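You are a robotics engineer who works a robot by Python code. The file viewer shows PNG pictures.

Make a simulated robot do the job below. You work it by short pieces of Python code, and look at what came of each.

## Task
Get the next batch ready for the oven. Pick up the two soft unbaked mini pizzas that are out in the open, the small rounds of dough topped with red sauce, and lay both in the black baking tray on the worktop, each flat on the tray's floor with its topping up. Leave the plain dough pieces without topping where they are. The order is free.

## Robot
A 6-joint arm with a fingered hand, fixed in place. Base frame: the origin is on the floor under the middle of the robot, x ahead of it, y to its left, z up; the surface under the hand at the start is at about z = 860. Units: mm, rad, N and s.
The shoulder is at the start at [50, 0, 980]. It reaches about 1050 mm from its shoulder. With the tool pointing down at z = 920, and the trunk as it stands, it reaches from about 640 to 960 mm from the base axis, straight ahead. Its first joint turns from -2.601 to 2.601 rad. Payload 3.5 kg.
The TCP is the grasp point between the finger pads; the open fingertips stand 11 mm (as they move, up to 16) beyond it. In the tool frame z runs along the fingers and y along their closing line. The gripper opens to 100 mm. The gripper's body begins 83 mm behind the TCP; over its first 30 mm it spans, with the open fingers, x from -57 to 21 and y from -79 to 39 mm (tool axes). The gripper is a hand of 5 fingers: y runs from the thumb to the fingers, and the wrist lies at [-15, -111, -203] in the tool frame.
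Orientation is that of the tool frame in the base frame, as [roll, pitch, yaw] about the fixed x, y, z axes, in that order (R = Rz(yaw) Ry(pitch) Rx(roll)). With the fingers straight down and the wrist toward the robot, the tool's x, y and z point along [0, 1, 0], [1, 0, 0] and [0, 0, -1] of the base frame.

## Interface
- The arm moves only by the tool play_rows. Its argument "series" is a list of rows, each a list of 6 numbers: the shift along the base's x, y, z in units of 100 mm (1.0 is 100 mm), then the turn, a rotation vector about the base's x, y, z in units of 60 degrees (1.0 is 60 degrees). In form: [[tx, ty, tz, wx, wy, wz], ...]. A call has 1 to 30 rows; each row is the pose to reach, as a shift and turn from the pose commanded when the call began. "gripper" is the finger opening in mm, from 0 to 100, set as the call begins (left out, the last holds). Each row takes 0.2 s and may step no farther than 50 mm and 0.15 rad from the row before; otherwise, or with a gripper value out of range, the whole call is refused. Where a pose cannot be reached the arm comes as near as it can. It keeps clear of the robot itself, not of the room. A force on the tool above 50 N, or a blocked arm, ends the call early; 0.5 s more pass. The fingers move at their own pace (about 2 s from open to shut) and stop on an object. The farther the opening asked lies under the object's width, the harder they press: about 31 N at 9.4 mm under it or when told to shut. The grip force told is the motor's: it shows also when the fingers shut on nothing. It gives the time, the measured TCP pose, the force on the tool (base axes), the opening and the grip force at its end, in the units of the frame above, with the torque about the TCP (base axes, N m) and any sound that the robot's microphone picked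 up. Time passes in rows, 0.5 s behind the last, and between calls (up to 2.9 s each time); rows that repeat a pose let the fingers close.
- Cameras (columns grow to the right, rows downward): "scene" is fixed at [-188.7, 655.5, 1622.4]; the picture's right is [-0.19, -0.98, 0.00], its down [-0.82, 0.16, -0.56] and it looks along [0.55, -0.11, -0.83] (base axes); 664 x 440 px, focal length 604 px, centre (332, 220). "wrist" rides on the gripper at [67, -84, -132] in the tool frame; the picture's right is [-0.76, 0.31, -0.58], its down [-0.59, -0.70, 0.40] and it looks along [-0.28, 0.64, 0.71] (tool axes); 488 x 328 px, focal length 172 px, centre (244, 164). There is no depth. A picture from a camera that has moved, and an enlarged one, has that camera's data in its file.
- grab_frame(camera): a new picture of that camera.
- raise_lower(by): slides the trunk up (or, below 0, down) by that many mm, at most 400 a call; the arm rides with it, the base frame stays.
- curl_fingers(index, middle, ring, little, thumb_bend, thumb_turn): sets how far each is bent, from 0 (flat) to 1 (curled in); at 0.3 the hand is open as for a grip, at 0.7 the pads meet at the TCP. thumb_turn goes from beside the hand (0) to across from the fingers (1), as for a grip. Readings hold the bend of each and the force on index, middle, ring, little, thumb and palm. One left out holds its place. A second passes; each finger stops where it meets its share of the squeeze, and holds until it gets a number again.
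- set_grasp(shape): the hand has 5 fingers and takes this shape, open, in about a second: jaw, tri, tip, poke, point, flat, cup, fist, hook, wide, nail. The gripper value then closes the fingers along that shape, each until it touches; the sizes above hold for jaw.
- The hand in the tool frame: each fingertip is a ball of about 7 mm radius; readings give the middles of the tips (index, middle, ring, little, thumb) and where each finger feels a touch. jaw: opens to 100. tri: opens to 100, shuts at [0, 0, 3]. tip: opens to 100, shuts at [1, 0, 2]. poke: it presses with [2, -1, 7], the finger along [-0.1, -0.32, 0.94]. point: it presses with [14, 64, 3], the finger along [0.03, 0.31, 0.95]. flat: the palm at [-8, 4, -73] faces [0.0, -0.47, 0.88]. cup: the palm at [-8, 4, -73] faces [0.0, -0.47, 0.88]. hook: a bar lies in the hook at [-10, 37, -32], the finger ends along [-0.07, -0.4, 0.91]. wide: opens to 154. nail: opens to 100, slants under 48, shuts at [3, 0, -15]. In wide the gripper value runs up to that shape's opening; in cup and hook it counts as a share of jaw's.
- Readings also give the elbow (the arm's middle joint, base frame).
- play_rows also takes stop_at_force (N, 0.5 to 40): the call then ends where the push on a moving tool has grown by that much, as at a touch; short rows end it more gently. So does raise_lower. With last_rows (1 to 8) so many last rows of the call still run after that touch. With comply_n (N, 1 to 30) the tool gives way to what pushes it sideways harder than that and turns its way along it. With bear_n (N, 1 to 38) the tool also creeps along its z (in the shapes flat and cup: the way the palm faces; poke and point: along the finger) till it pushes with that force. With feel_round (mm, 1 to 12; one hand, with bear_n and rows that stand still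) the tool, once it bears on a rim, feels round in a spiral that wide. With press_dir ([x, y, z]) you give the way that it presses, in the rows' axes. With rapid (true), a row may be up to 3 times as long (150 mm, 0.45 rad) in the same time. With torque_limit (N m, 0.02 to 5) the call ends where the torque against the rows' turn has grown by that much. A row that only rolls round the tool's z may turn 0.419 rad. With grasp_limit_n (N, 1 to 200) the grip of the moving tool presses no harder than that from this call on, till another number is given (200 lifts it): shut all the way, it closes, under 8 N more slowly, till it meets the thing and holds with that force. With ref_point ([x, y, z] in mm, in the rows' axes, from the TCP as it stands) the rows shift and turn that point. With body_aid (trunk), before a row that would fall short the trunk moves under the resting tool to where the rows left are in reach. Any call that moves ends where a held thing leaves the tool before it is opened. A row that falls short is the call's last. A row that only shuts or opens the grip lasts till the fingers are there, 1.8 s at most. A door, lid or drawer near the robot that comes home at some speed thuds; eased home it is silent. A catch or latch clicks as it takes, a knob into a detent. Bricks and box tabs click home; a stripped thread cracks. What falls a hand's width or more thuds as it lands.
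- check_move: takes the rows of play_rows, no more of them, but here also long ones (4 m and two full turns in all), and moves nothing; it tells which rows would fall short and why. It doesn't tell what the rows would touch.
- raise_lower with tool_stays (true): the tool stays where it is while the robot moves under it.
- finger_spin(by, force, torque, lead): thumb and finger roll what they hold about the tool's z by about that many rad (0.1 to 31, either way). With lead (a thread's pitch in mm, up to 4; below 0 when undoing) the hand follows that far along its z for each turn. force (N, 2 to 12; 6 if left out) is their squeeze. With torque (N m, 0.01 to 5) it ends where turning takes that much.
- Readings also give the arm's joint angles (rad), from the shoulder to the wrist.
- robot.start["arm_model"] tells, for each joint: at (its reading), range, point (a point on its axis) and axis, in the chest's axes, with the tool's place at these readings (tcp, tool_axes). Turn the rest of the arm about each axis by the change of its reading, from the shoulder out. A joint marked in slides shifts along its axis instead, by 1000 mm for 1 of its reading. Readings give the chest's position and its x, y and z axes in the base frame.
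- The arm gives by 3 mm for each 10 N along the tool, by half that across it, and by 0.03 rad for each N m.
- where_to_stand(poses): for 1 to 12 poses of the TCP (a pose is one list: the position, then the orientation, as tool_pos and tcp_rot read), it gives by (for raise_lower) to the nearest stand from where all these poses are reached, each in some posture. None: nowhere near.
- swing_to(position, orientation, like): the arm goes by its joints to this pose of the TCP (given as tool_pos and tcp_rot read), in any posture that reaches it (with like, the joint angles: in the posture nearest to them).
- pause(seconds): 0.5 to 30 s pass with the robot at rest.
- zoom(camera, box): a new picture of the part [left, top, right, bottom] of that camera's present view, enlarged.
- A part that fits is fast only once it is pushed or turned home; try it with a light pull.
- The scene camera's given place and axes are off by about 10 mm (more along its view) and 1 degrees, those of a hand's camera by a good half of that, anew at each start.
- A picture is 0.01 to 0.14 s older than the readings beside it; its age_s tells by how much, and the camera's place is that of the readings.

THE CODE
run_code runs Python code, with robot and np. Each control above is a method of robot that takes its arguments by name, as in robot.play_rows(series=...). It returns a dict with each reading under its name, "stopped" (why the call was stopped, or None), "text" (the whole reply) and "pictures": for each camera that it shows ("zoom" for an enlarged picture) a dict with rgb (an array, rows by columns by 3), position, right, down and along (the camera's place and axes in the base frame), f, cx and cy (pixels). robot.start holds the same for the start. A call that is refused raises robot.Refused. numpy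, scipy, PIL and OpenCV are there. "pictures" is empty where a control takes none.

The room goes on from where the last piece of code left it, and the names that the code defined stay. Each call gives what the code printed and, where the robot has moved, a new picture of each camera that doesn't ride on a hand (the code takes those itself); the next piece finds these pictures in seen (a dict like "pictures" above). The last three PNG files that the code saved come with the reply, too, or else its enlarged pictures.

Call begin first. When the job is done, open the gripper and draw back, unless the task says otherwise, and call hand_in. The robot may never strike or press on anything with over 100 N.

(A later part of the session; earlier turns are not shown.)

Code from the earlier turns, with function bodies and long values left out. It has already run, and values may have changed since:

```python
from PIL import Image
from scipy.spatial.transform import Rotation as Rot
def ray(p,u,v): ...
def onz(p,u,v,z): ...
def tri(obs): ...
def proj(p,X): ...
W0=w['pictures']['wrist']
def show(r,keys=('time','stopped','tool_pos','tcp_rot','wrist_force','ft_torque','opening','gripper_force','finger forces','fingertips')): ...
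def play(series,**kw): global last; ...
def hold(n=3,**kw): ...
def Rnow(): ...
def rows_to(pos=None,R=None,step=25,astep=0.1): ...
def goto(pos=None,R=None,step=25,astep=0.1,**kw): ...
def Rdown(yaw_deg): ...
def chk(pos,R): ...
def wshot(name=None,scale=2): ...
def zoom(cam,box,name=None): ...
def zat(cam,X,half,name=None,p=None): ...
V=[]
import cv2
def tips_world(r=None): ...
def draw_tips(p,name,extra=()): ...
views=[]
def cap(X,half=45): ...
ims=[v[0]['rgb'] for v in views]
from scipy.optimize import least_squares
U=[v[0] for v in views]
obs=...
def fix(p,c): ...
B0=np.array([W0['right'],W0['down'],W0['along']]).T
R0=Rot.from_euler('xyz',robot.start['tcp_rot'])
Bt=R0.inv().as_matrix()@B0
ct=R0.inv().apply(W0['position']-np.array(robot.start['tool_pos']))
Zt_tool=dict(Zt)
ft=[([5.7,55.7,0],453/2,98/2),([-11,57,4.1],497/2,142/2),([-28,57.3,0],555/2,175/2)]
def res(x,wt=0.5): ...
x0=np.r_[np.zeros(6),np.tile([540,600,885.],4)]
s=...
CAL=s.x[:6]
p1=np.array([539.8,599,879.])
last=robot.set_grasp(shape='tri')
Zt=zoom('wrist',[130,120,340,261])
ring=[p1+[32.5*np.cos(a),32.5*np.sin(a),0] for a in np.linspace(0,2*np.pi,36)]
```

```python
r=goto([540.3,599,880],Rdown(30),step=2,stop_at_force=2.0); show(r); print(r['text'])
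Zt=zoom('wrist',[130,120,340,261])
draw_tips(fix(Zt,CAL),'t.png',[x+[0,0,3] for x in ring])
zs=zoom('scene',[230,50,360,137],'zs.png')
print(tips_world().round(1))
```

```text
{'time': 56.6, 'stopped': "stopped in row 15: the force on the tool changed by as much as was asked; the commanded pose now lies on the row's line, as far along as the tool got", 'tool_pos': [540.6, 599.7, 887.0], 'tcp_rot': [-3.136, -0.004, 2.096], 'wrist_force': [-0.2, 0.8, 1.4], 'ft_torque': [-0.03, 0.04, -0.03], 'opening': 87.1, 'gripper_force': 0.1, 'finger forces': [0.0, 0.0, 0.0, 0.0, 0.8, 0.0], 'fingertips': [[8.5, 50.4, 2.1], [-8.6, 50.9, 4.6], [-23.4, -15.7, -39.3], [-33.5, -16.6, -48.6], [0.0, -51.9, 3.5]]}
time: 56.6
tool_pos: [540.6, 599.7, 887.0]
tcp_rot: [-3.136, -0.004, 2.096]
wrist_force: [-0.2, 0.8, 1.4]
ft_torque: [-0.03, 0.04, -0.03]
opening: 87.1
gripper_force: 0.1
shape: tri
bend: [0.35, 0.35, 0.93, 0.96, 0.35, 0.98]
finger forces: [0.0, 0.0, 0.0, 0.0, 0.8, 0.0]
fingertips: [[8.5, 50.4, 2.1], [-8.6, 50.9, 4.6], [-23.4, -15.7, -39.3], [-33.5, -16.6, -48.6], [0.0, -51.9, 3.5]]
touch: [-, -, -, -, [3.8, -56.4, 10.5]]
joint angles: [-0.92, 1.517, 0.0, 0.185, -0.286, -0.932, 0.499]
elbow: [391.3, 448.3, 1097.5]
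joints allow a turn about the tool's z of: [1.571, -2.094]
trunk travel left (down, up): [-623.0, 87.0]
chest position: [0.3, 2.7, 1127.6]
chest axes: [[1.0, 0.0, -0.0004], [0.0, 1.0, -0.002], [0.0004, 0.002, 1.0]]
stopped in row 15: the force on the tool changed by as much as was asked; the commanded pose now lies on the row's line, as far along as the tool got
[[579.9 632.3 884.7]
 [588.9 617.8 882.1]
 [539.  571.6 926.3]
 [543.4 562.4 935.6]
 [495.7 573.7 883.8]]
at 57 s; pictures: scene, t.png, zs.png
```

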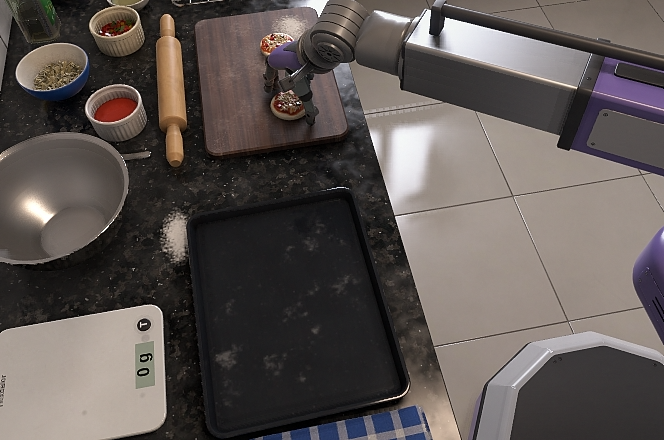

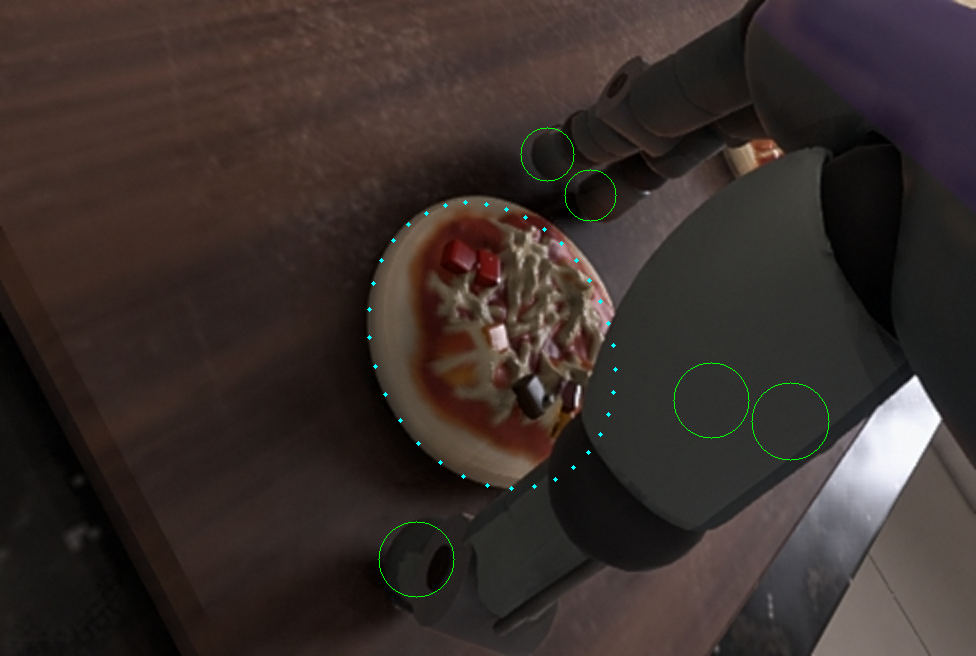

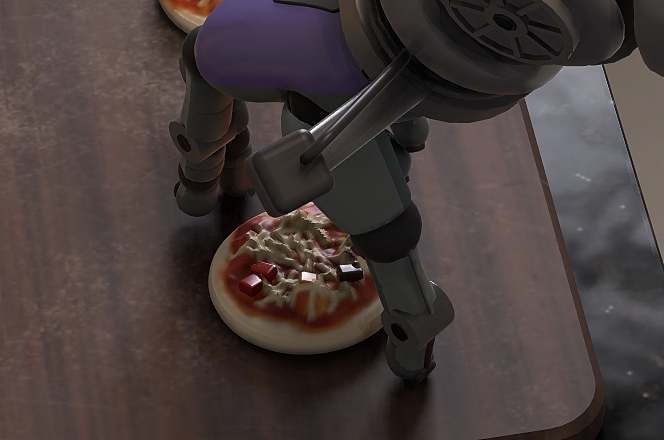

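```python
r=play([[0,0,0.006,0,0,0]]*2); show(r)
r=hold(10,gripper=0,grasp_limit_n=3); print(r['text'])
Zt=zoom('wrist',[130,120,340,261],'t.png')
zs=zoom('scene',[245,65,335,125],'zs.png')
```

```text
{'time': 57.0, 'stopped': None, 'tool_pos': [540.6, 599.6, 887.0], 'tcp_rot': [-3.136, -0.004, 2.096], 'wrist_force': [-0.1, 0.2, 0.0], 'ft_torque': [0.0, 0.01, 0.01], 'opening': 87.1, 'gripper_force': 0.0, 'finger forces': [0.0, 0.1, 0.0, 0.0, 0.6, 0.0], 'fingertips': [[8.5, 50.4, 2.1], [-8.6, 50.9, 4.6], [-23.4, -15.7, -39.3], [-33.5, -16.6, -48.6], [0.0, -51.9, 3.5]]}
time: 59.7
tool_pos: [542.1, 598.9, 889.2]
tcp_rot: [-3.14, -0.002, 2.095]
wrist_force: [-0.1, 0.0, 2.9]
mean force: [0.13, 0.18, 2.36]
ft_torque: [-0.03, 0.01, 0.02]
opening: 31.5
gripper_force: 0.1
shape: tri
bend: [0.61, 0.6, 0.93, 0.96, 0.52, 1.0]
finger forces: [0.0, 1.3, 0.0, 0.1, 1.8, 0.0]
fingertips: [[9.1, 17.7, 3.8], [-8.8, 20.1, 3.9], [-23.4, -15.7, -39.3], [-33.5, -16.6, -48.6], [0.3, -31.5, 2.6]]
touch: [-, [-12.4, 20.7, 12.5], -, -, [4.3, -35.1, 12.7]]
joint angles: [-0.92, 1.518, 0.0, 0.185, -0.288, -0.932, 0.499]
elbow: [393.6, 448.8, 1096.3]
joints allow a turn about the tool's z of: [1.571, -2.094]
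trunk travel left (down, up): [-623.0, 87.0]
chest position: [0.2, 2.5, 1127.6]
chest axes: [[1.0, 0.0, -0.0002], [0.0, 1.0, -0.0018], [0.0002, 0.0018, 1.0]]
at 61 s; pictures: scene, t.png, zs.png
```

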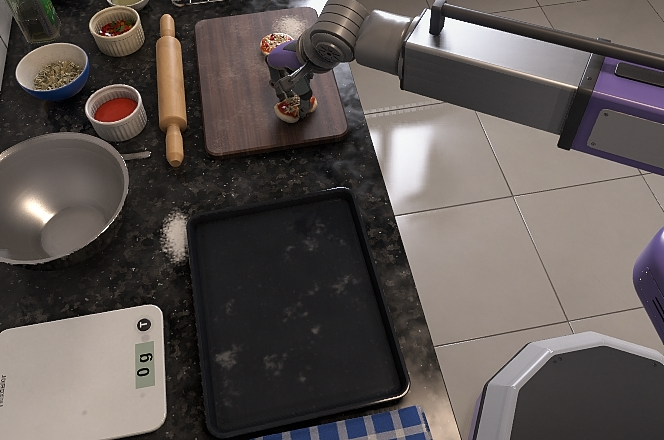

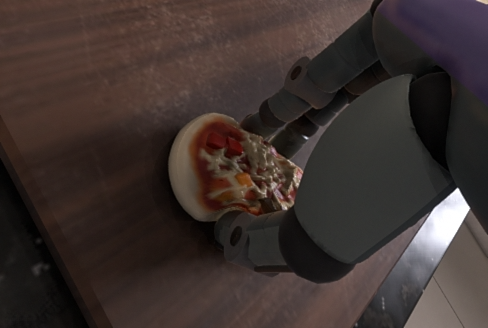

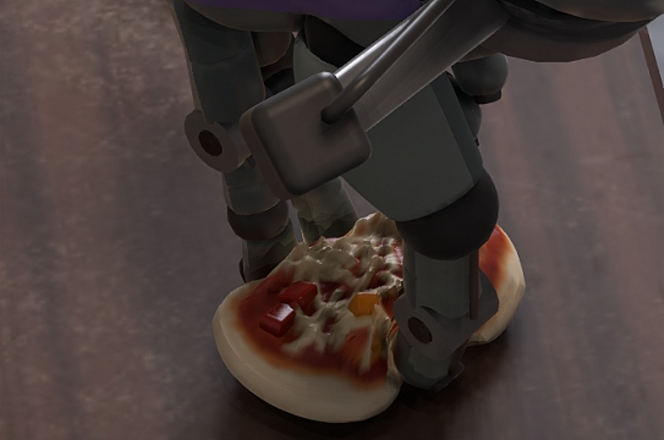

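```python
r=hold(1,gripper=56); show(r)
r=hold(4); print(r['text'])
Zt=zoom('wrist',[130,120,340,261],'t.png')
zs=zoom('scene',[245,65,335,125],'zs.png')
```

```text
{'time': 62.0, 'stopped': None, 'tool_pos': [541.0, 599.3, 887.1], 'tcp_rot': [-3.14, -0.002, 2.095], 'wrist_force': [0.1, 0.2, 2.2], 'ft_torque': [-0.02, 0.06, 0.01], 'opening': 61.3, 'gripper_force': 2.6, 'finger forces': [0.0, 0.5, 0.0, 0.0, 1.9, 0.0], 'fingertips': [[9.8, 34.6, 3.6], [-8.5, 36.3, 4.6], [-24.1, -15.4, -40.7], [-33.5, -16.6, -48.6], [0.2, -38.8, 1.5]]}
time: 62.8
tool_pos: [540.7, 599.1, 887.6]
tcp_rot: [-3.138, -0.002, 2.095]
wrist_force: [0.0, -0.1, 0.5]
mean force: [-0.96, -0.67, 2.52]
ft_torque: [0.04, 0.02, 0.0]
opening: 55.1
gripper_force: 0.1
shape: tri
bend: [0.48, 0.48, 0.94, 0.97, 0.48, 1.0]
finger forces: [0.1, 0.0, 0.0, 0.0, 0.6, 0.0]
fingertips: [[9.8, 34.6, 3.6], [-9.3, 35.8, 3.8], [-23.9, -16.4, -40.4], [-33.2, -14.1, -50.6], [-0.3, -36.5, 3.2]]
touch: [-, -, -, -, [4.4, -38.8, 11.7]]
joint angles: [-0.92, 1.518, 0.0, 0.185, -0.288, -0.932, 0.499]
elbow: [393.6, 448.8, 1096.3]
joints allow a turn about the tool's z of: [1.571, -2.094]
trunk travel left (down, up): [-623.0, 87.0]
chest position: [0.3, 2.7, 1127.6]
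chest axes: [[1.0, 0.0, -0.0004], [0.0, 1.0, -0.002], [0.0004, 0.002, 1.0]]
stopped in row 2: the held thing left the tool; the commanded pose is now the measured one
at 63 s; pictures: scene, t.png, zs.png
```

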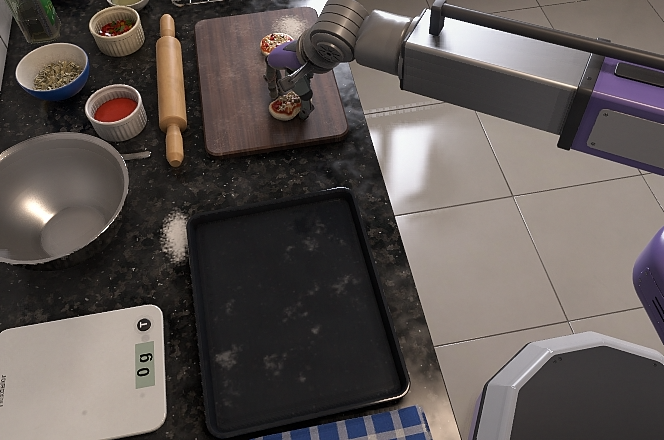

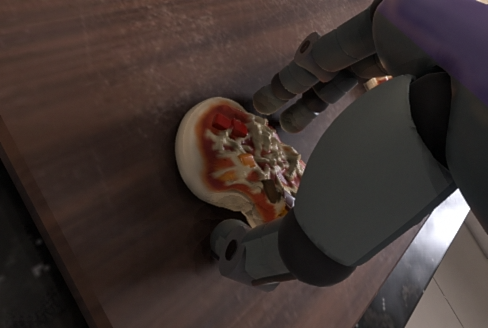

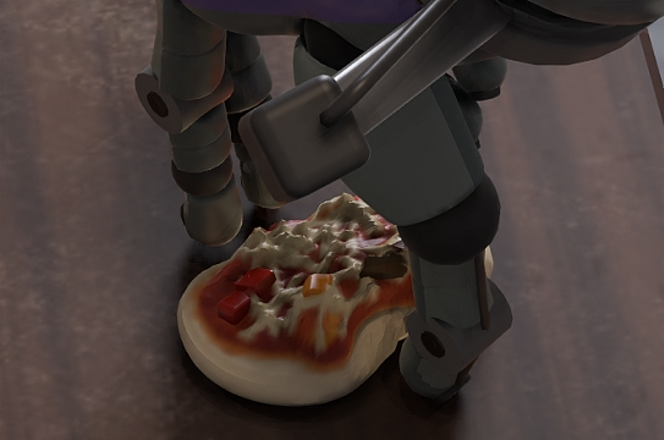

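```python
r=play([[0,0,0.015,0,0,0]]*3,gripper=70); show(r)
goto([540,599,945],Rdown(30),step=10); hold(3); show(last)
A=zat('wrist',p1,42); B=zoom('scene',[255,80,325,126])
last=robot.pause(seconds=10)
A2=zat('wrist',p1,42); B2=zoom('scene',[255,80,325,126])
Image.fromarray(np.hstack([A['rgb'],A2['rgb']])).save('a.png')
Image.fromarray(np.hstack([B['rgb'],B2['rgb']])).save('b.png')
```

```text
{'time': 63.6, 'stopped': None, 'tool_pos': [540.9, 599.7, 889.2], 'tcp_rot': [-3.14, -0.002, 2.095], 'wrist_force': [-0.3, 0.5, -0.4], 'ft_torque': [-0.03, -0.01, -0.02], 'opening': 70.6, 'gripper_force': 0.1, 'finger forces': [0.0, 0.0, 0.1, 0.0, 0.0, 0.0], 'fingertips': [[8.9, 42.0, 4.2], [-9.1, 42.5, 3.7], [-23.8, -16.5, -40.7], [-32.2, -16.3, -49.3], [-0.3, -42.1, 2.9]]}
{'time': 65.8, 'stopped': None, 'tool_pos': [539.8, 598.7, 944.2], 'tcp_rot': [-3.14, -0.002, 2.095], 'wrist_force': [0.7, 0.8, 0.2], 'ft_torque': [0.0, -0.01, -0.01], 'opening': 70.6, 'gripper_force': 0.0, 'finger forces': [0.0, 0.0, 0.0, 0.0, 0.0, 0.1], 'fingertips': [[8.9, 42.0, 4.2], [-9.1, 42.5, 3.7], [-23.8, -16.5, -40.7], [-32.2, -16.3, -49.3], [-0.3, -42.1, 2.9]]}
at 76 s; pictures: scene, a.png, b.png
```

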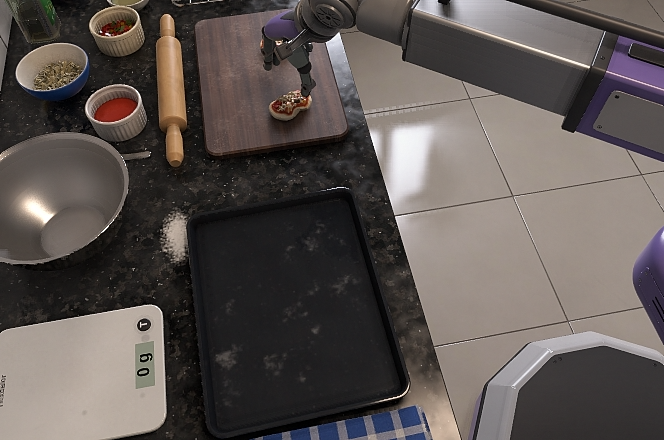

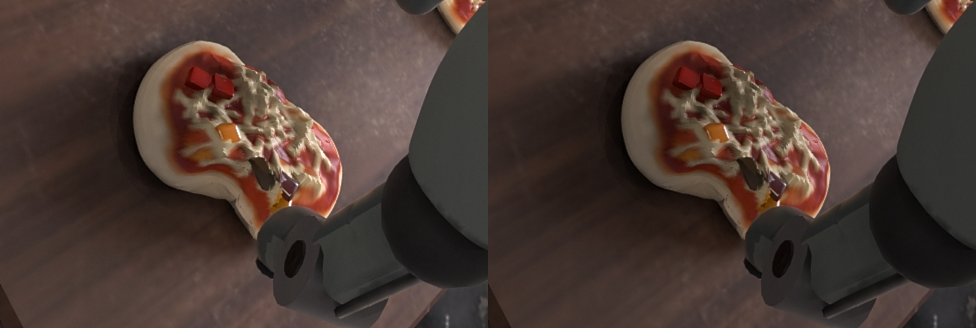

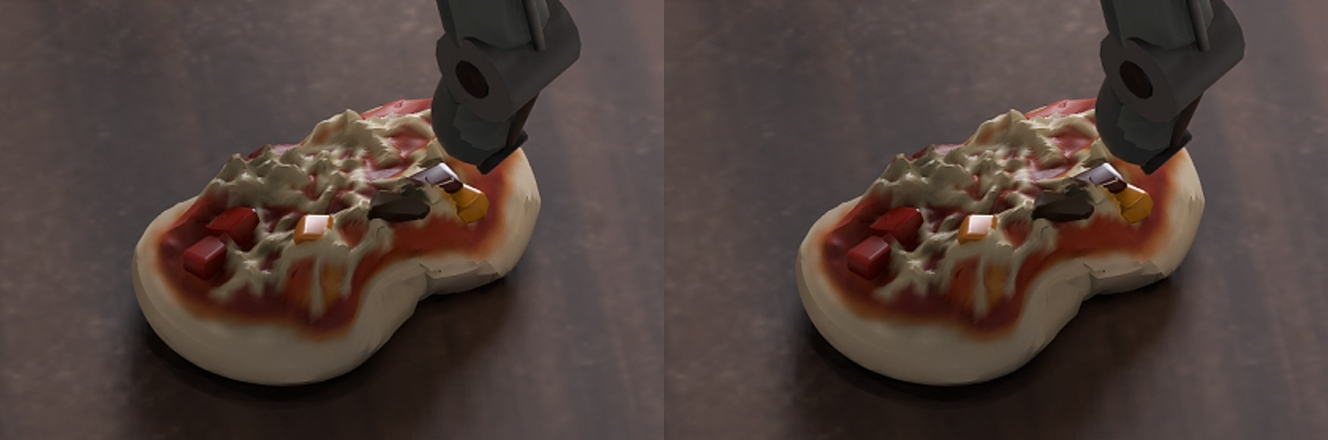

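```python
def rect(p,c,z,half=60,res=0.25):
    # top view: x up, y left
    n=int(2*half/res); g=(np.arange(n)-n/2+0.5)*res
    X=c[0]-g[:,None]+0*g[None,:]; Y=c[1]-g[None,:]+0*g[:,None]
    D=np.stack([X,Y,np.full_like(X,z)],-1)-p['position']
    zz=D@p['along']; u=p['cx']+p['f']*(D@p['right'])/zz; v=p['cy']+p['f']*(D@p['down'])/zz
    im=cv2.remap(p['rgb'],(u-0.5).astype('f4'),(v-0.5).astype('f4'),cv2.INTER_CUBIC)
    for k in range(-half//10*10,half+1,10):
        i=int(n/2+k/res)
        for j in range(-half//10*10,half+1,10):
            cv2.circle(im,(i,int(n/2+j/res)),2 if (k or j) else 4,(0,255,255),-1)
    return im
hold(4,gripper=100)
# camera over the pizza
R=Rdown(30)*Rot.from_euler('x',15,degrees=True)*Rot.from_euler('y',10,degrees=True)
print(chk([560,580,975],R))
goto([560,580,975],R); hold(2); show(last)
A=zat('wrist',p1,45); print(A['position'])
goto([540,599,975],Rdown(100)); hold(2); show(last)
A2=zat('wrist',p1,45); print(A2['position'])
B=zoom('scene',[255,80,325,126],'b.png')
Image.fromarray(np.hstack([A['rgb'],A2['rgb']])).save('a.png')
Image.fromarray(np.hstack([rect(fix(A,CAL),p1,884),rect(fix(A2,CAL),p1,884)])).save('r.png')
```

```text
every row is in reach
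fingertips at the last pose, as now bent (base frame): [[602.0, 614.0, 963.0], [611.0, 600.0, 956.0], [571.0, 550.0, 1015.0], [577.0, 542.0, 1021.0], [511.0, 552.0, 988.0]]
{'time': 79.1, 'stopped': None, 'tool_pos': [558.6, 580.9, 975.9], 'tcp_rot': [-2.877, -0.169, 2.05], 'wrist_force': [0.4, -0.6, 0.5], 'ft_torque': [-0.01, 0.01, 0.01], 'opening': 99.8, 'gripper_force': 0.0, 'finger forces': [0.0, 0.0, 0.0, 0.0, 0.1, 0.0], 'fingertips': [[8.6, 55.3, -0.2], [-9.1, 57.1, 3.7], [-23.8, -16.5, -40.7], [-32.2, -16.3, -49.3], [-0.1, -57.7, 3.0]]}
[ 499.7  593.  1134.5]
{'time': 82.7, 'stopped': None, 'tool_pos': [542.9, 598.4, 974.0], 'tcp_rot': [3.141, 0.001, -2.968], 'wrist_force': [0.8, -0.2, 0.1], 'ft_torque': [-0.03, 0.0, -0.02], 'opening': 99.8, 'gripper_force': 0.1, 'finger forces': [0.1, 0.1, 0.0, 0.0, 0.0, 0.0], 'fingertips': [[8.6, 55.3, -0.2], [-9.1, 57.1, 3.7], [-23.8, -16.5, -40.7], [-32.2, -16.3, -49.3], [-0.1, -57.7, 3.0]]}
[ 491.2  503.5 1106.5]
at 83 s; pictures: scene, b.png, a.png, r.png
```

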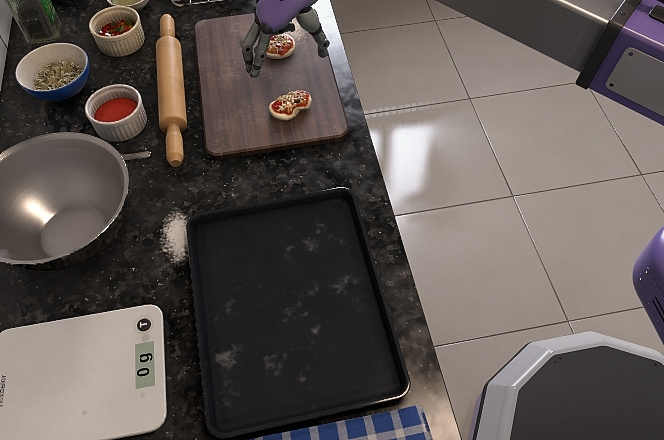

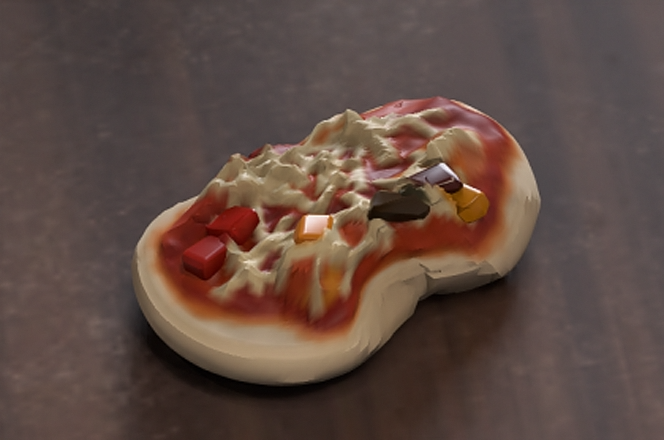

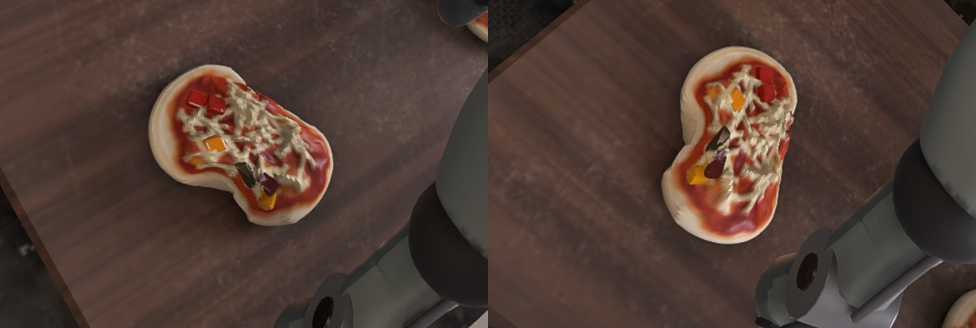

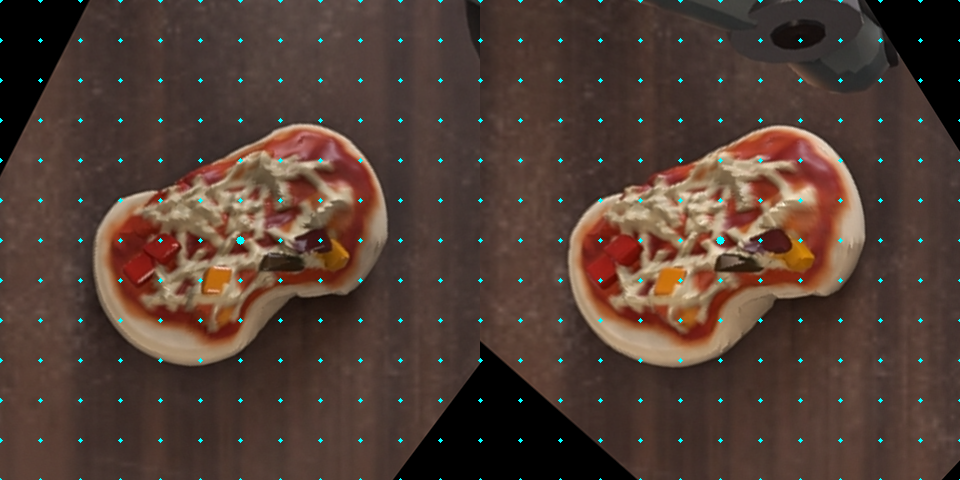

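```python
from scipy import ndimage as ndi
def rect0(p,c,z,half=60,res=0.25):
    n=int(2*half/res); g=(np.arange(n)-n/2+0.5)*res
    X=c[0]-g[:,None]+0*g[None,:]; Y=c[1]-g[None,:]+0*g[:,None]
    D=np.stack([X,Y,np.full_like(X,z)],-1)-p['position']
    zz=D@p['along']; u=p['cx']+p['f']*(D@p['right'])/zz; v=p['cy']+p['f']*(D@p['down'])/zz
    return cv2.remap(p['rgb'],(u-0.5).astype('f4'),(v-0.5).astype('f4'),cv2.INTER_CUBIC),X,Y
def outline(p,c,z,thr=125):
    im,X,Y=rect0(fix(p,CAL),c,z)
    f=cv2.GaussianBlur(im,(0,0),1.2).astype(float)
    m=((f[...,0]>thr)&(f[...,0]-f[...,2]>28))|((f[...,0]>1.9*f[...,1])&(f[...,0]>60))
    m=ndi.binary_fill_holes(ndi.binary_closing(m,iterations=4))
    m=ndi.binary_opening(m,iterations=4)
    lab,n=ndi.label(m); k=np.argmax(np.bincount(lab.ravel())[1:])+1; m=lab==k
    pts=np.c_[X[m],Y[m]]; cen=pts.mean(0)
    ws={}
    for a in range(0,180,15):
        d=np.array([np.cos(np.radians(a)),np.sin(np.radians(a))]); t=pts@d; ws[a]=round(float(t.max()-t.min()),1)
    ev,evec=np.linalg.eigh(np.cov(pts.T))
    print('centre',cen.round(1),'area',round(m.sum()/16),'axes',(4*np.sqrt(ev)).round(1),'long heading',round(np.degrees(np.arctan2(evec[1,1],evec[0,1]))%180),ws)
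    out=rect(fix(p,CAL),c,z); e=m^ndi.binary_erosion(m); out[e]=(0,255,0)
    return pts,out
o0=outline(U[3],p1,884);o1=outline(A,p1,885);o2=outline(A2,p1,885)
Image.fromarray(np.hstack([o0[1],o1[1],o2[1]])).save('r.png')
print(chk([540,599,888],Rdown(118)))
```

```text
centre [543.5 597.6] area 2893 axes [57.2 64.7] long heading 69 {0: 59.8, 15: 61.4, 30: 63.2, 45: 63.5, 60: 64.1, 75: 64.3, 90: 64.0, 105: 63.3, 120: 61.0, 135: 58.3, 150: 57.4, 165: 59.5}
centre [539.2 599.8] area 2802 axes [45.8 80.2] long heading 119 {0: 59.5, 15: 51.7, 30: 47.1, 45: 53.4, 60: 63.1, 75: 69.8, 90: 72.5, 105: 74.5, 120: 74.9, 135: 73.9, 150: 71.0, 165: 66.1}
centre [538.3 599.8] area 2960 axes [48.2 80. ] long heading 116 {0: 59.8, 15: 51.9, 30: 48.5, 45: 57.1, 60: 64.4, 75: 70.7, 90: 73.5, 105: 74.8, 120: 75.1, 135: 73.5, 150: 70.9, 165: 66.0}
every row is in reach
fingertips at the last pose, as now bent (base frame): [[505.0, 643.0, 889.0], [520.0, 653.0, 885.0], [568.0, 596.0, 930.0], [576.0, 600.0, 938.0], [566.0, 548.0, 886.0]]
at 83 s; pictures: scene, r.png
```

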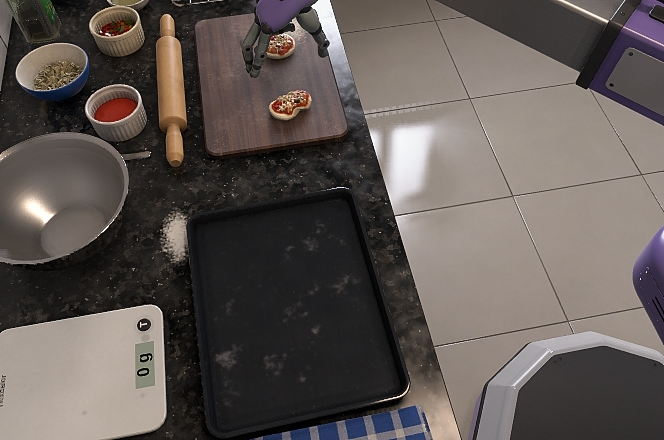

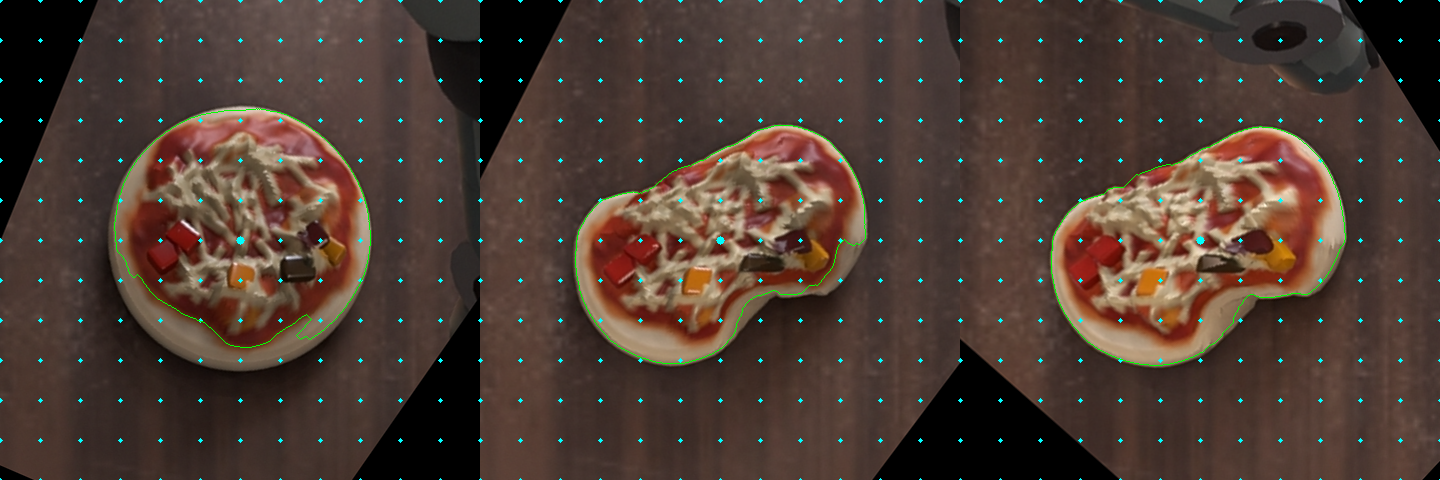

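```python
c1=[539.3,599.7]
hold(3,gripper=92)
goto(c1+[915],Rdown(118),step=12); hold(2); show(last)
r=goto(c1+[884],Rdown(118),step=2,stop_at_force=2.0); show(r)
r=play([[0,0,0.01,0,0,0]]*3); show(r)
ims=[];ims2=[]
def snap():
    ims.append(zoom('wrist',[150,125,320,239])['rgb']); ims2.append(zoom('scene',[250,72,334,128])['rgb'])
snap()
for g in (80,75,71):
    r=hold(4,gripper=g); show(r,('stopped','tool_pos','opening','gripper_force','finger forces','fingertips','touch','mean force')); snap()
def grid(L,name):
    L=list(L)
    while len(L)%2: L.append(L[0]*0)
    Image.fromarray(np.vstack([np.hstack(L[i:i+2]) for i in range(0,len(L),2)])).save(name)
grid(ims,'a.png');grid(ims2,'b.png')
```

```text
{'time': 86.3, 'stopped': None, 'tool_pos': [538.4, 598.8, 916.0], 'tcp_rot': [-3.137, 0.001, -2.655], 'wrist_force': [-0.1, 0.6, -0.4], 'ft_torque': [0.0, 0.02, 0.03], 'opening': 94.1, 'gripper_force': 0.0, 'finger forces': [0.1, 0.0, 0.1, 0.0, 0.0, 0.0], 'fingertips': [[8.5, 51.1, 0.8], [-9.0, 53.6, 3.9], [-24.1, -17.3, -41.1], [-32.5, -14.7, -48.6], [-0.1, -54.6, 2.3]]}
{'time': 90.3, 'stopped': "stopped in row 17: the force on the tool changed by as much as was asked; the commanded pose now lies on the row's line, as far along as the tool got", 'tool_pos': [539.0, 598.6, 887.5], 'tcp_rot': [-3.133, 0.0, -2.654], 'wrist_force': [0.7, -0.9, 0.9], 'ft_torque': [-0.06, -0.05, 0.0], 'opening': 92.6, 'gripper_force': 3.3, 'finger forces': [0.0, 0.1, 0.1, 0.0, 1.4, 0.0], 'fingertips': [[9.1, 50.8, 1.4], [-9.0, 51.3, 4.2], [-23.8, -18.0, -43.7], [-32.6, -15.7, -53.0], [0.2, -53.5, 4.0]]}
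{'time': 91.2, 'stopped': 'stopped in row 3: the held thing left the tool; the commanded pose is now the measured one', 'tool_pos': [538.9, 598.9, 887.5], 'tcp_rot': [3.135, -0.004, -2.655], 'wrist_force': [-0.5, -0.4, -0.4], 'ft_torque': [-0.01, -0.01, 0.0], 'opening': 92.3, 'gripper_force': 0.1, 'finger forces': [0.0, 0.0, 0.1, 0.1, 0.1, 0.0], 'fingertips': [[9.4, 51.9, 1.1], [-9.0, 52.8, 4.2], [-22.7, -17.1, -40.9], [-32.8, -16.2, -49.3], [-0.9, -54.0, 2.3]]}
{'stopped': None, 'tool_pos': [539.0, 598.7, 887.9], 'opening': 80.0, 'gripper_force': 0.2, 'finger forces': [0.0, 0.1, 0.0, 0.0, 1.1, 0.0], 'fingertips': [[9.2, 47.1, 2.8], [-8.8, 46.9, 4.0], [-24.9, -17.2, -40.4], [-33.8, -15.7, -49.1], [0.1, -46.6, 3.1]], 'touch': [None, None, None, None, [4.2, -50.7, 11.9]], 'mean force': [-0.1, -0.14, 0.69]}
{'stopped': None, 'tool_pos': [538.8, 599.0, 887.9], 'opening': 72.9, 'gripper_force': 0.1, 'finger forces': [0.1, 0.0, 0.0, 0.0, 1.2, 0.0], 'fingertips': [[8.9, 43.3, 2.5], [-9.1, 43.4, 4.5], [-24.9, -17.2, -40.4], [-32.4, -14.9, -48.2], [-0.1, -45.0, 2.3]], 'touch': [None, None, None, None, [4.1, -49.4, 12.1]], 'mean force': [0.31, -0.1, 1.05]}
{'stopped': None, 'tool_pos': [539.0, 598.7, 888.0], 'opening': 71.1, 'gripper_force': 0.1, 'finger forces': [0.0, 0.1, 0.0, 0.0, 1.7, 0.0], 'fingertips': [[9.6, 40.6, 4.0], [-9.2, 42.5, 4.2], [-23.8, -16.2, -41.4], [-32.4, -14.9, -48.2], [-0.6, -43.7, 3.2]], 'touch': [None, None, None, None, [4.0, -46.2, 12.1]], 'mean force': [0.17, -0.07, 1.37]}
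at 95 s; pictures: scene, a.png, b.png
```

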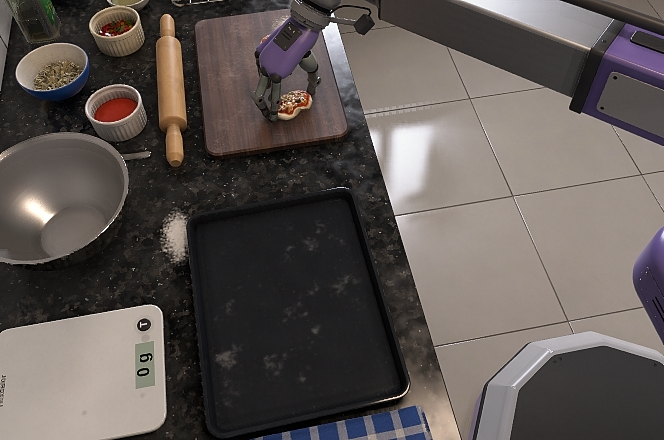

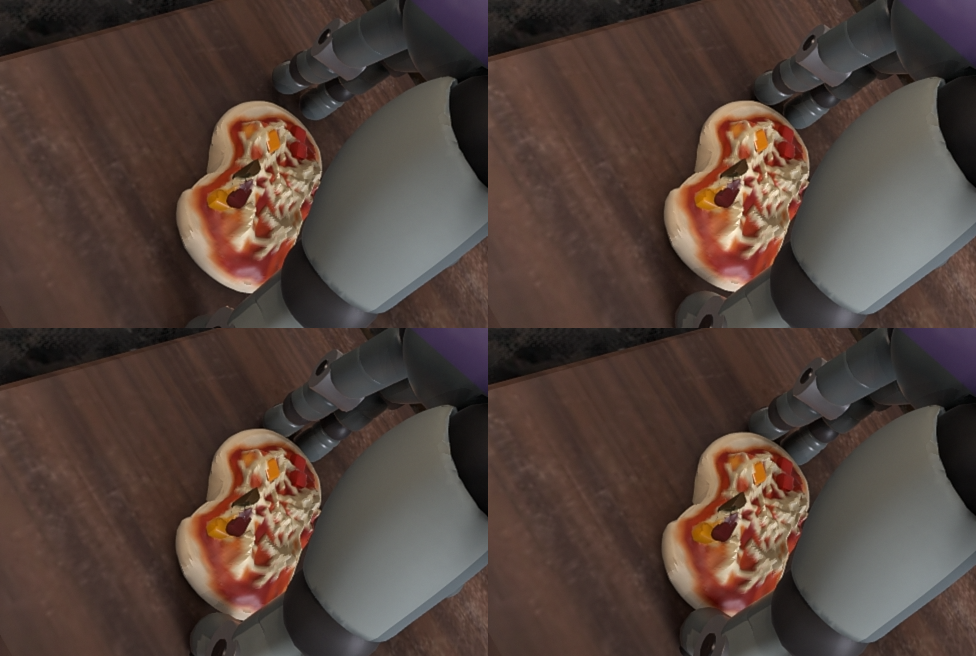

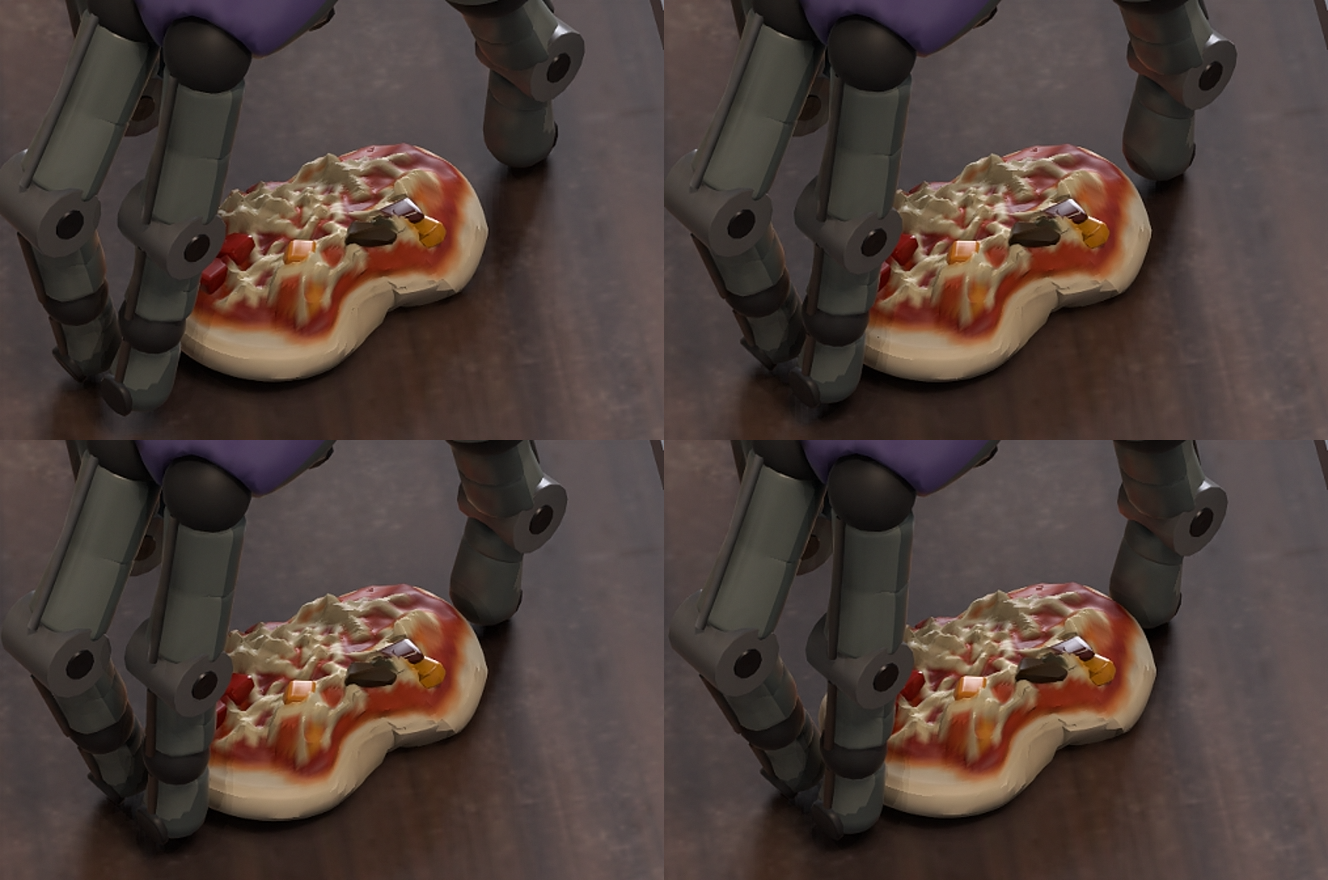

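```python
K=('stopped','tool_pos','opening','gripper_force','finger forces','fingertips','touch','mean force')
r=play([[0,0,0.01,0,0,0]]*3); show(r,K)
ims=[];ims2=[]
snap()
for g in (67,63,59.5):
    r=hold(4,gripper=g); show(r,K); snap()
grid(ims,'a.png');grid(ims2,'b.png')
```

```text
{'stopped': None, 'tool_pos': [539.8, 599.8, 888.8], 'opening': 71.5, 'gripper_force': 0.0, 'finger forces': [0.0, 0.1, 0.0, 0.0, 0.0, 0.0], 'fingertips': [[9.0, 42.7, 4.6], [-9.2, 42.5, 4.2], [-23.8, -16.2, -41.4], [-32.4, -14.9, -48.2], [-0.6, -43.7, 3.2]], 'touch': None, 'mean force': [-0.31, 0.04, 0.3]}
{'stopped': None, 'tool_pos': [539.9, 599.8, 888.8], 'opening': 65.8, 'gripper_force': 0.5, 'finger forces': [0.0, 0.0, 0.0, 0.0, 0.0, 0.1], 'fingertips': [[8.2, 39.1, 4.0], [-10.1, 38.9, 4.5], [-23.1, -17.6, -44.5], [-32.2, -16.5, -52.7], [-1.2, -39.1, 2.6]], 'touch': None, 'mean force': [0.15, 0.07, -0.02]}
{'stopped': None, 'tool_pos': [539.9, 599.7, 888.8], 'opening': 60.7, 'gripper_force': 0.9, 'finger forces': [0.1, 0.0, 0.1, 0.0, 0.1, 0.0], 'fingertips': [[9.4, 36.5, 4.2], [-8.9, 36.9, 3.9], [-23.6, -17.7, -44.2], [-33.5, -17.1, -51.8], [0.1, -36.8, 3.3]], 'touch': None, 'mean force': [-0.19, 0.06, 0.02]}
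{'stopped': None, 'tool_pos': [539.9, 599.8, 888.8], 'opening': 57.0, 'gripper_force': 0.7, 'finger forces': [0.0, 0.0, 0.0, 0.2, 0.0, 0.0], 'fingertips': [[9.1, 35.3, 4.0], [-9.0, 34.6, 4.5], [-24.0, -17.6, -43.3], [-33.5, -17.1, -51.8], [0.4, -36.1, 2.7]], 'touch': None, 'mean force': [-0.1, 0.04, 0.12]}
at 100 s; pictures: scene, a.png, b.png
```

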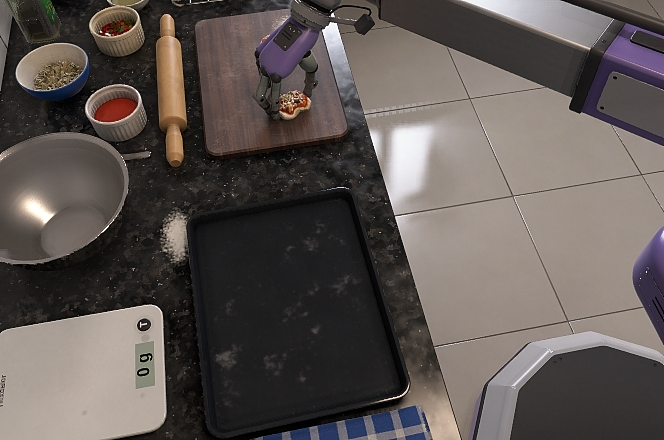

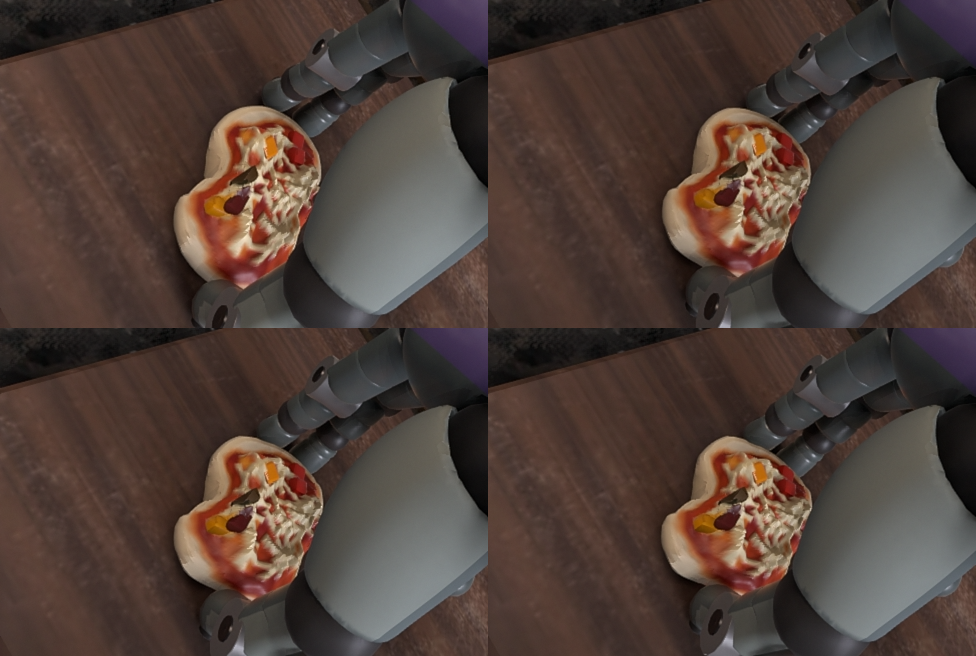

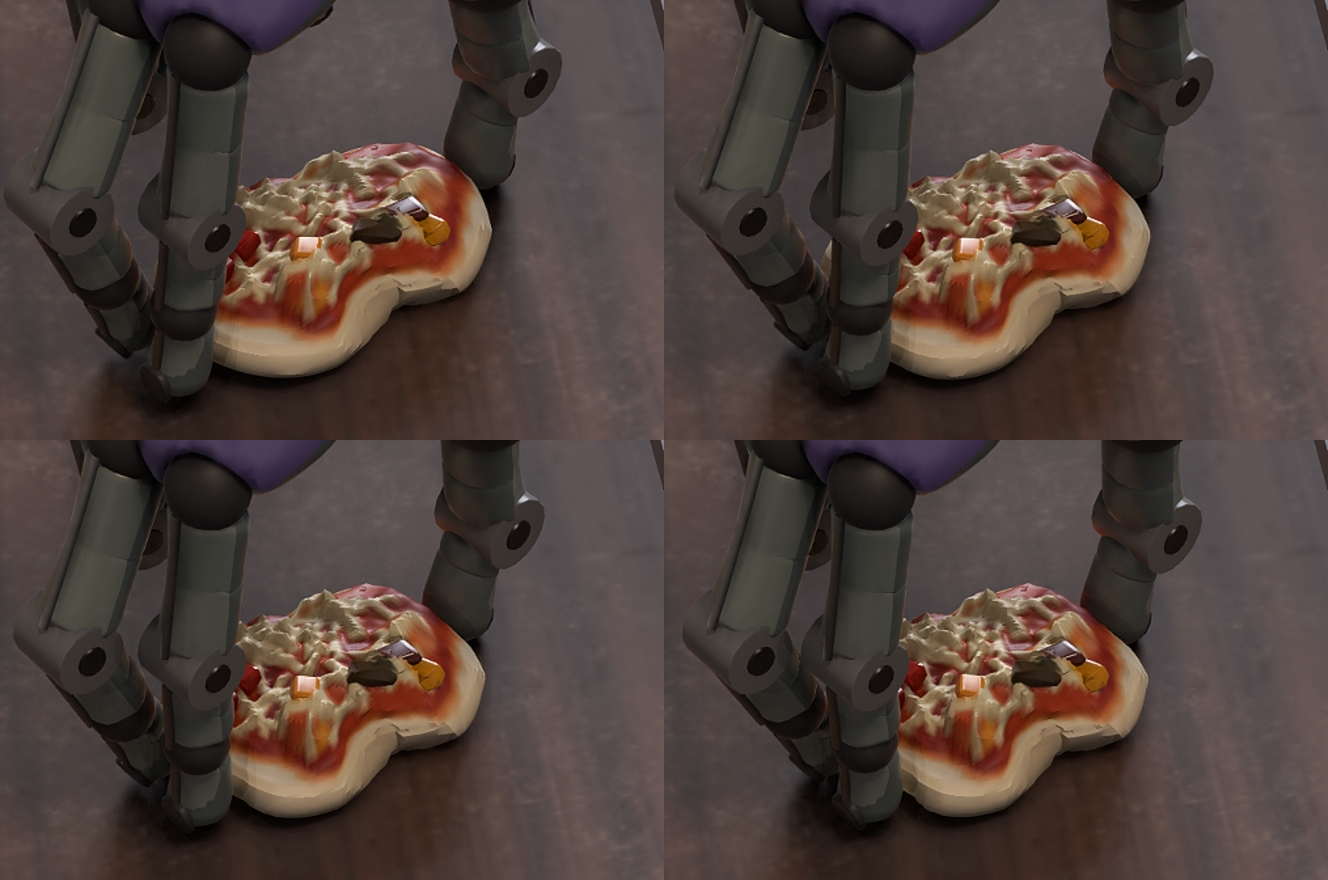

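```python
ims=[];ims2=[]
r=play([[0,0,0.025*i,0,0,0] for i in range(1,7)]); show(r,K); snap()
last=r=robot.pause(seconds=2); show(r,K); snap()
grid(ims,'a.png');grid(ims2,'b.png')
print(chk([125,652,919],Rdown(118))); print(chk([125,652,872],Rdown(118)))
```

```text
{'stopped': None, 'tool_pos': [538.8, 599.8, 903.1], 'opening': 56.8, 'gripper_force': 0.8, 'finger forces': [0.0, 0.0, 0.0, 0.0, 0.1, 0.0], 'fingertips': [[9.1, 35.3, 4.0], [-9.0, 34.6, 4.5], [-23.4, -16.9, -42.2], [-32.0, -15.9, -51.0], [0.2, -35.1, 3.0]], 'touch': None, 'mean force': None}
{'stopped': None, 'tool_pos': [538.8, 599.7, 903.0], 'opening': 56.5, 'gripper_force': 1.0, 'finger forces': [0.1, 0.0, 0.1, 0.0, 0.0, 0.1], 'fingertips': [[8.1, 34.8, 3.6], [-9.0, 34.6, 4.5], [-23.4, -16.9, -42.2], [-32.0, -15.9, -51.0], [0.2, -35.1, 3.0]], 'touch': None, 'mean force': [0.07, -0.18, -0.41]}
every row is in reach
fingertips at the last pose, as now bent (base frame): [[101.0, 679.0, 916.0], [117.0, 687.0, 916.0], [155.0, 648.0, 962.0], [162.0, 653.0, 971.0], [142.0, 621.0, 917.0]]
every row is in reach
fingertips at the last pose, as now bent (base frame): [[101.0, 679.0, 869.0], [117.0, 687.0, 869.0], [155.0, 648.0, 915.0], [162.0, 653.0, 924.0], [142.0, 621.0, 870.0]]
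at 103 s; pictures: scene, a.png, b.png
```

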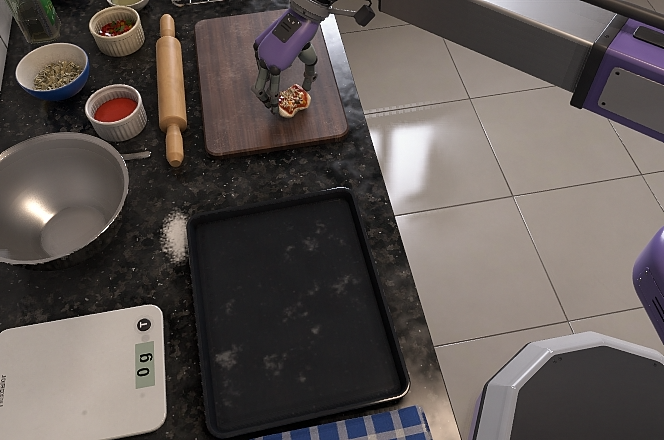

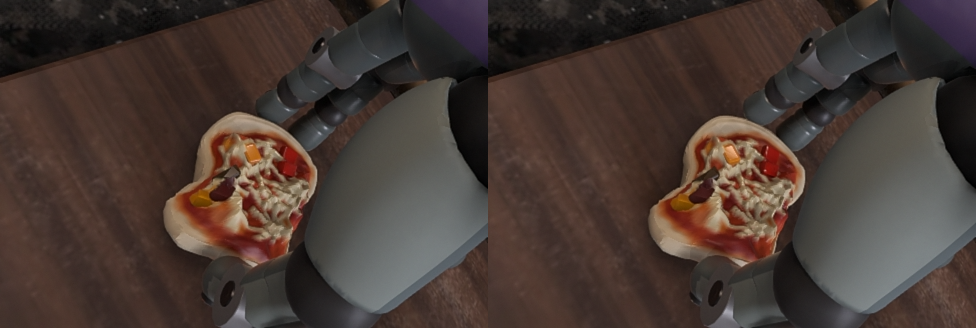

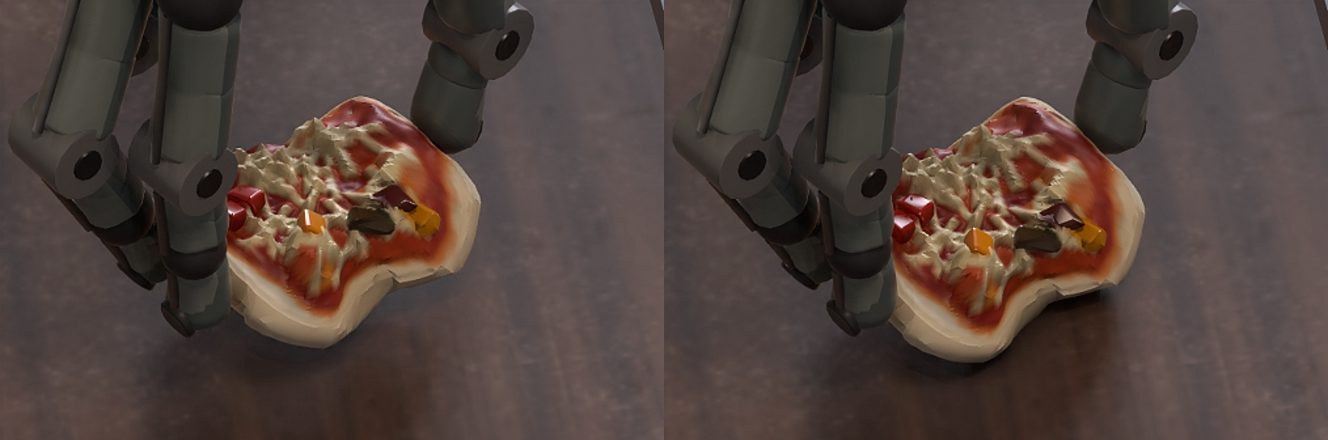

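```python
ims=[];ims2=[]
snap()
r=play([[0,0,-0.025*i,0,0,0] for i in range(1,3)],gripper=63); show(r,K); snap()
r=play([[0,0,-0.02*i,0,0,0] for i in range(1,3)],gripper=74); show(r,K); snap()
r=hold(3,gripper=88); last=r=robot.pause(seconds=3); show(r,K); snap()
grid(ims,'a.png');grid(ims2,'b.png')
```

```text
{'stopped': None, 'tool_pos': [539.4, 600.8, 900.0], 'opening': 62.1, 'gripper_force': 0.0, 'finger forces': [0.1, 0.0, 0.1, 0.0, 0.1, 0.0], 'fingertips': [[9.3, 38.1, 3.7], [-8.7, 38.3, 3.9], [-23.6, -16.2, -41.3], [-33.3, -16.2, -49.8], [-0.5, -39.3, 3.3]], 'touch': None, 'mean force': None}
{'stopped': None, 'tool_pos': [540.7, 600.8, 894.6], 'opening': 72.8, 'gripper_force': 0.0, 'finger forces': [0.0, 0.0, 0.0, 0.0, 0.0, 0.0], 'fingertips': [[9.1, 44.5, 3.8], [-9.3, 43.9, 3.9], [-23.6, -16.2, -41.3], [-33.3, -16.2, -49.8], [0.2, -44.8, 3.3]], 'touch': None, 'mean force': None}
{'stopped': None, 'tool_pos': [540.7, 600.9, 894.8], 'opening': 88.9, 'gripper_force': 0.1, 'finger forces': [0.0, 0.0, 0.0, 0.0, 0.0, 0.0], 'fingertips': [[9.7, 50.3, 1.8], [-9.2, 51.1, 4.2], [-23.6, -16.2, -41.3], [-33.3, -16.2, -49.8], [0.1, -51.8, 2.7]], 'touch': None, 'mean force': [0.05, -0.05, -0.01]}
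at 109 s; pictures: scene, a.png, b.png
```

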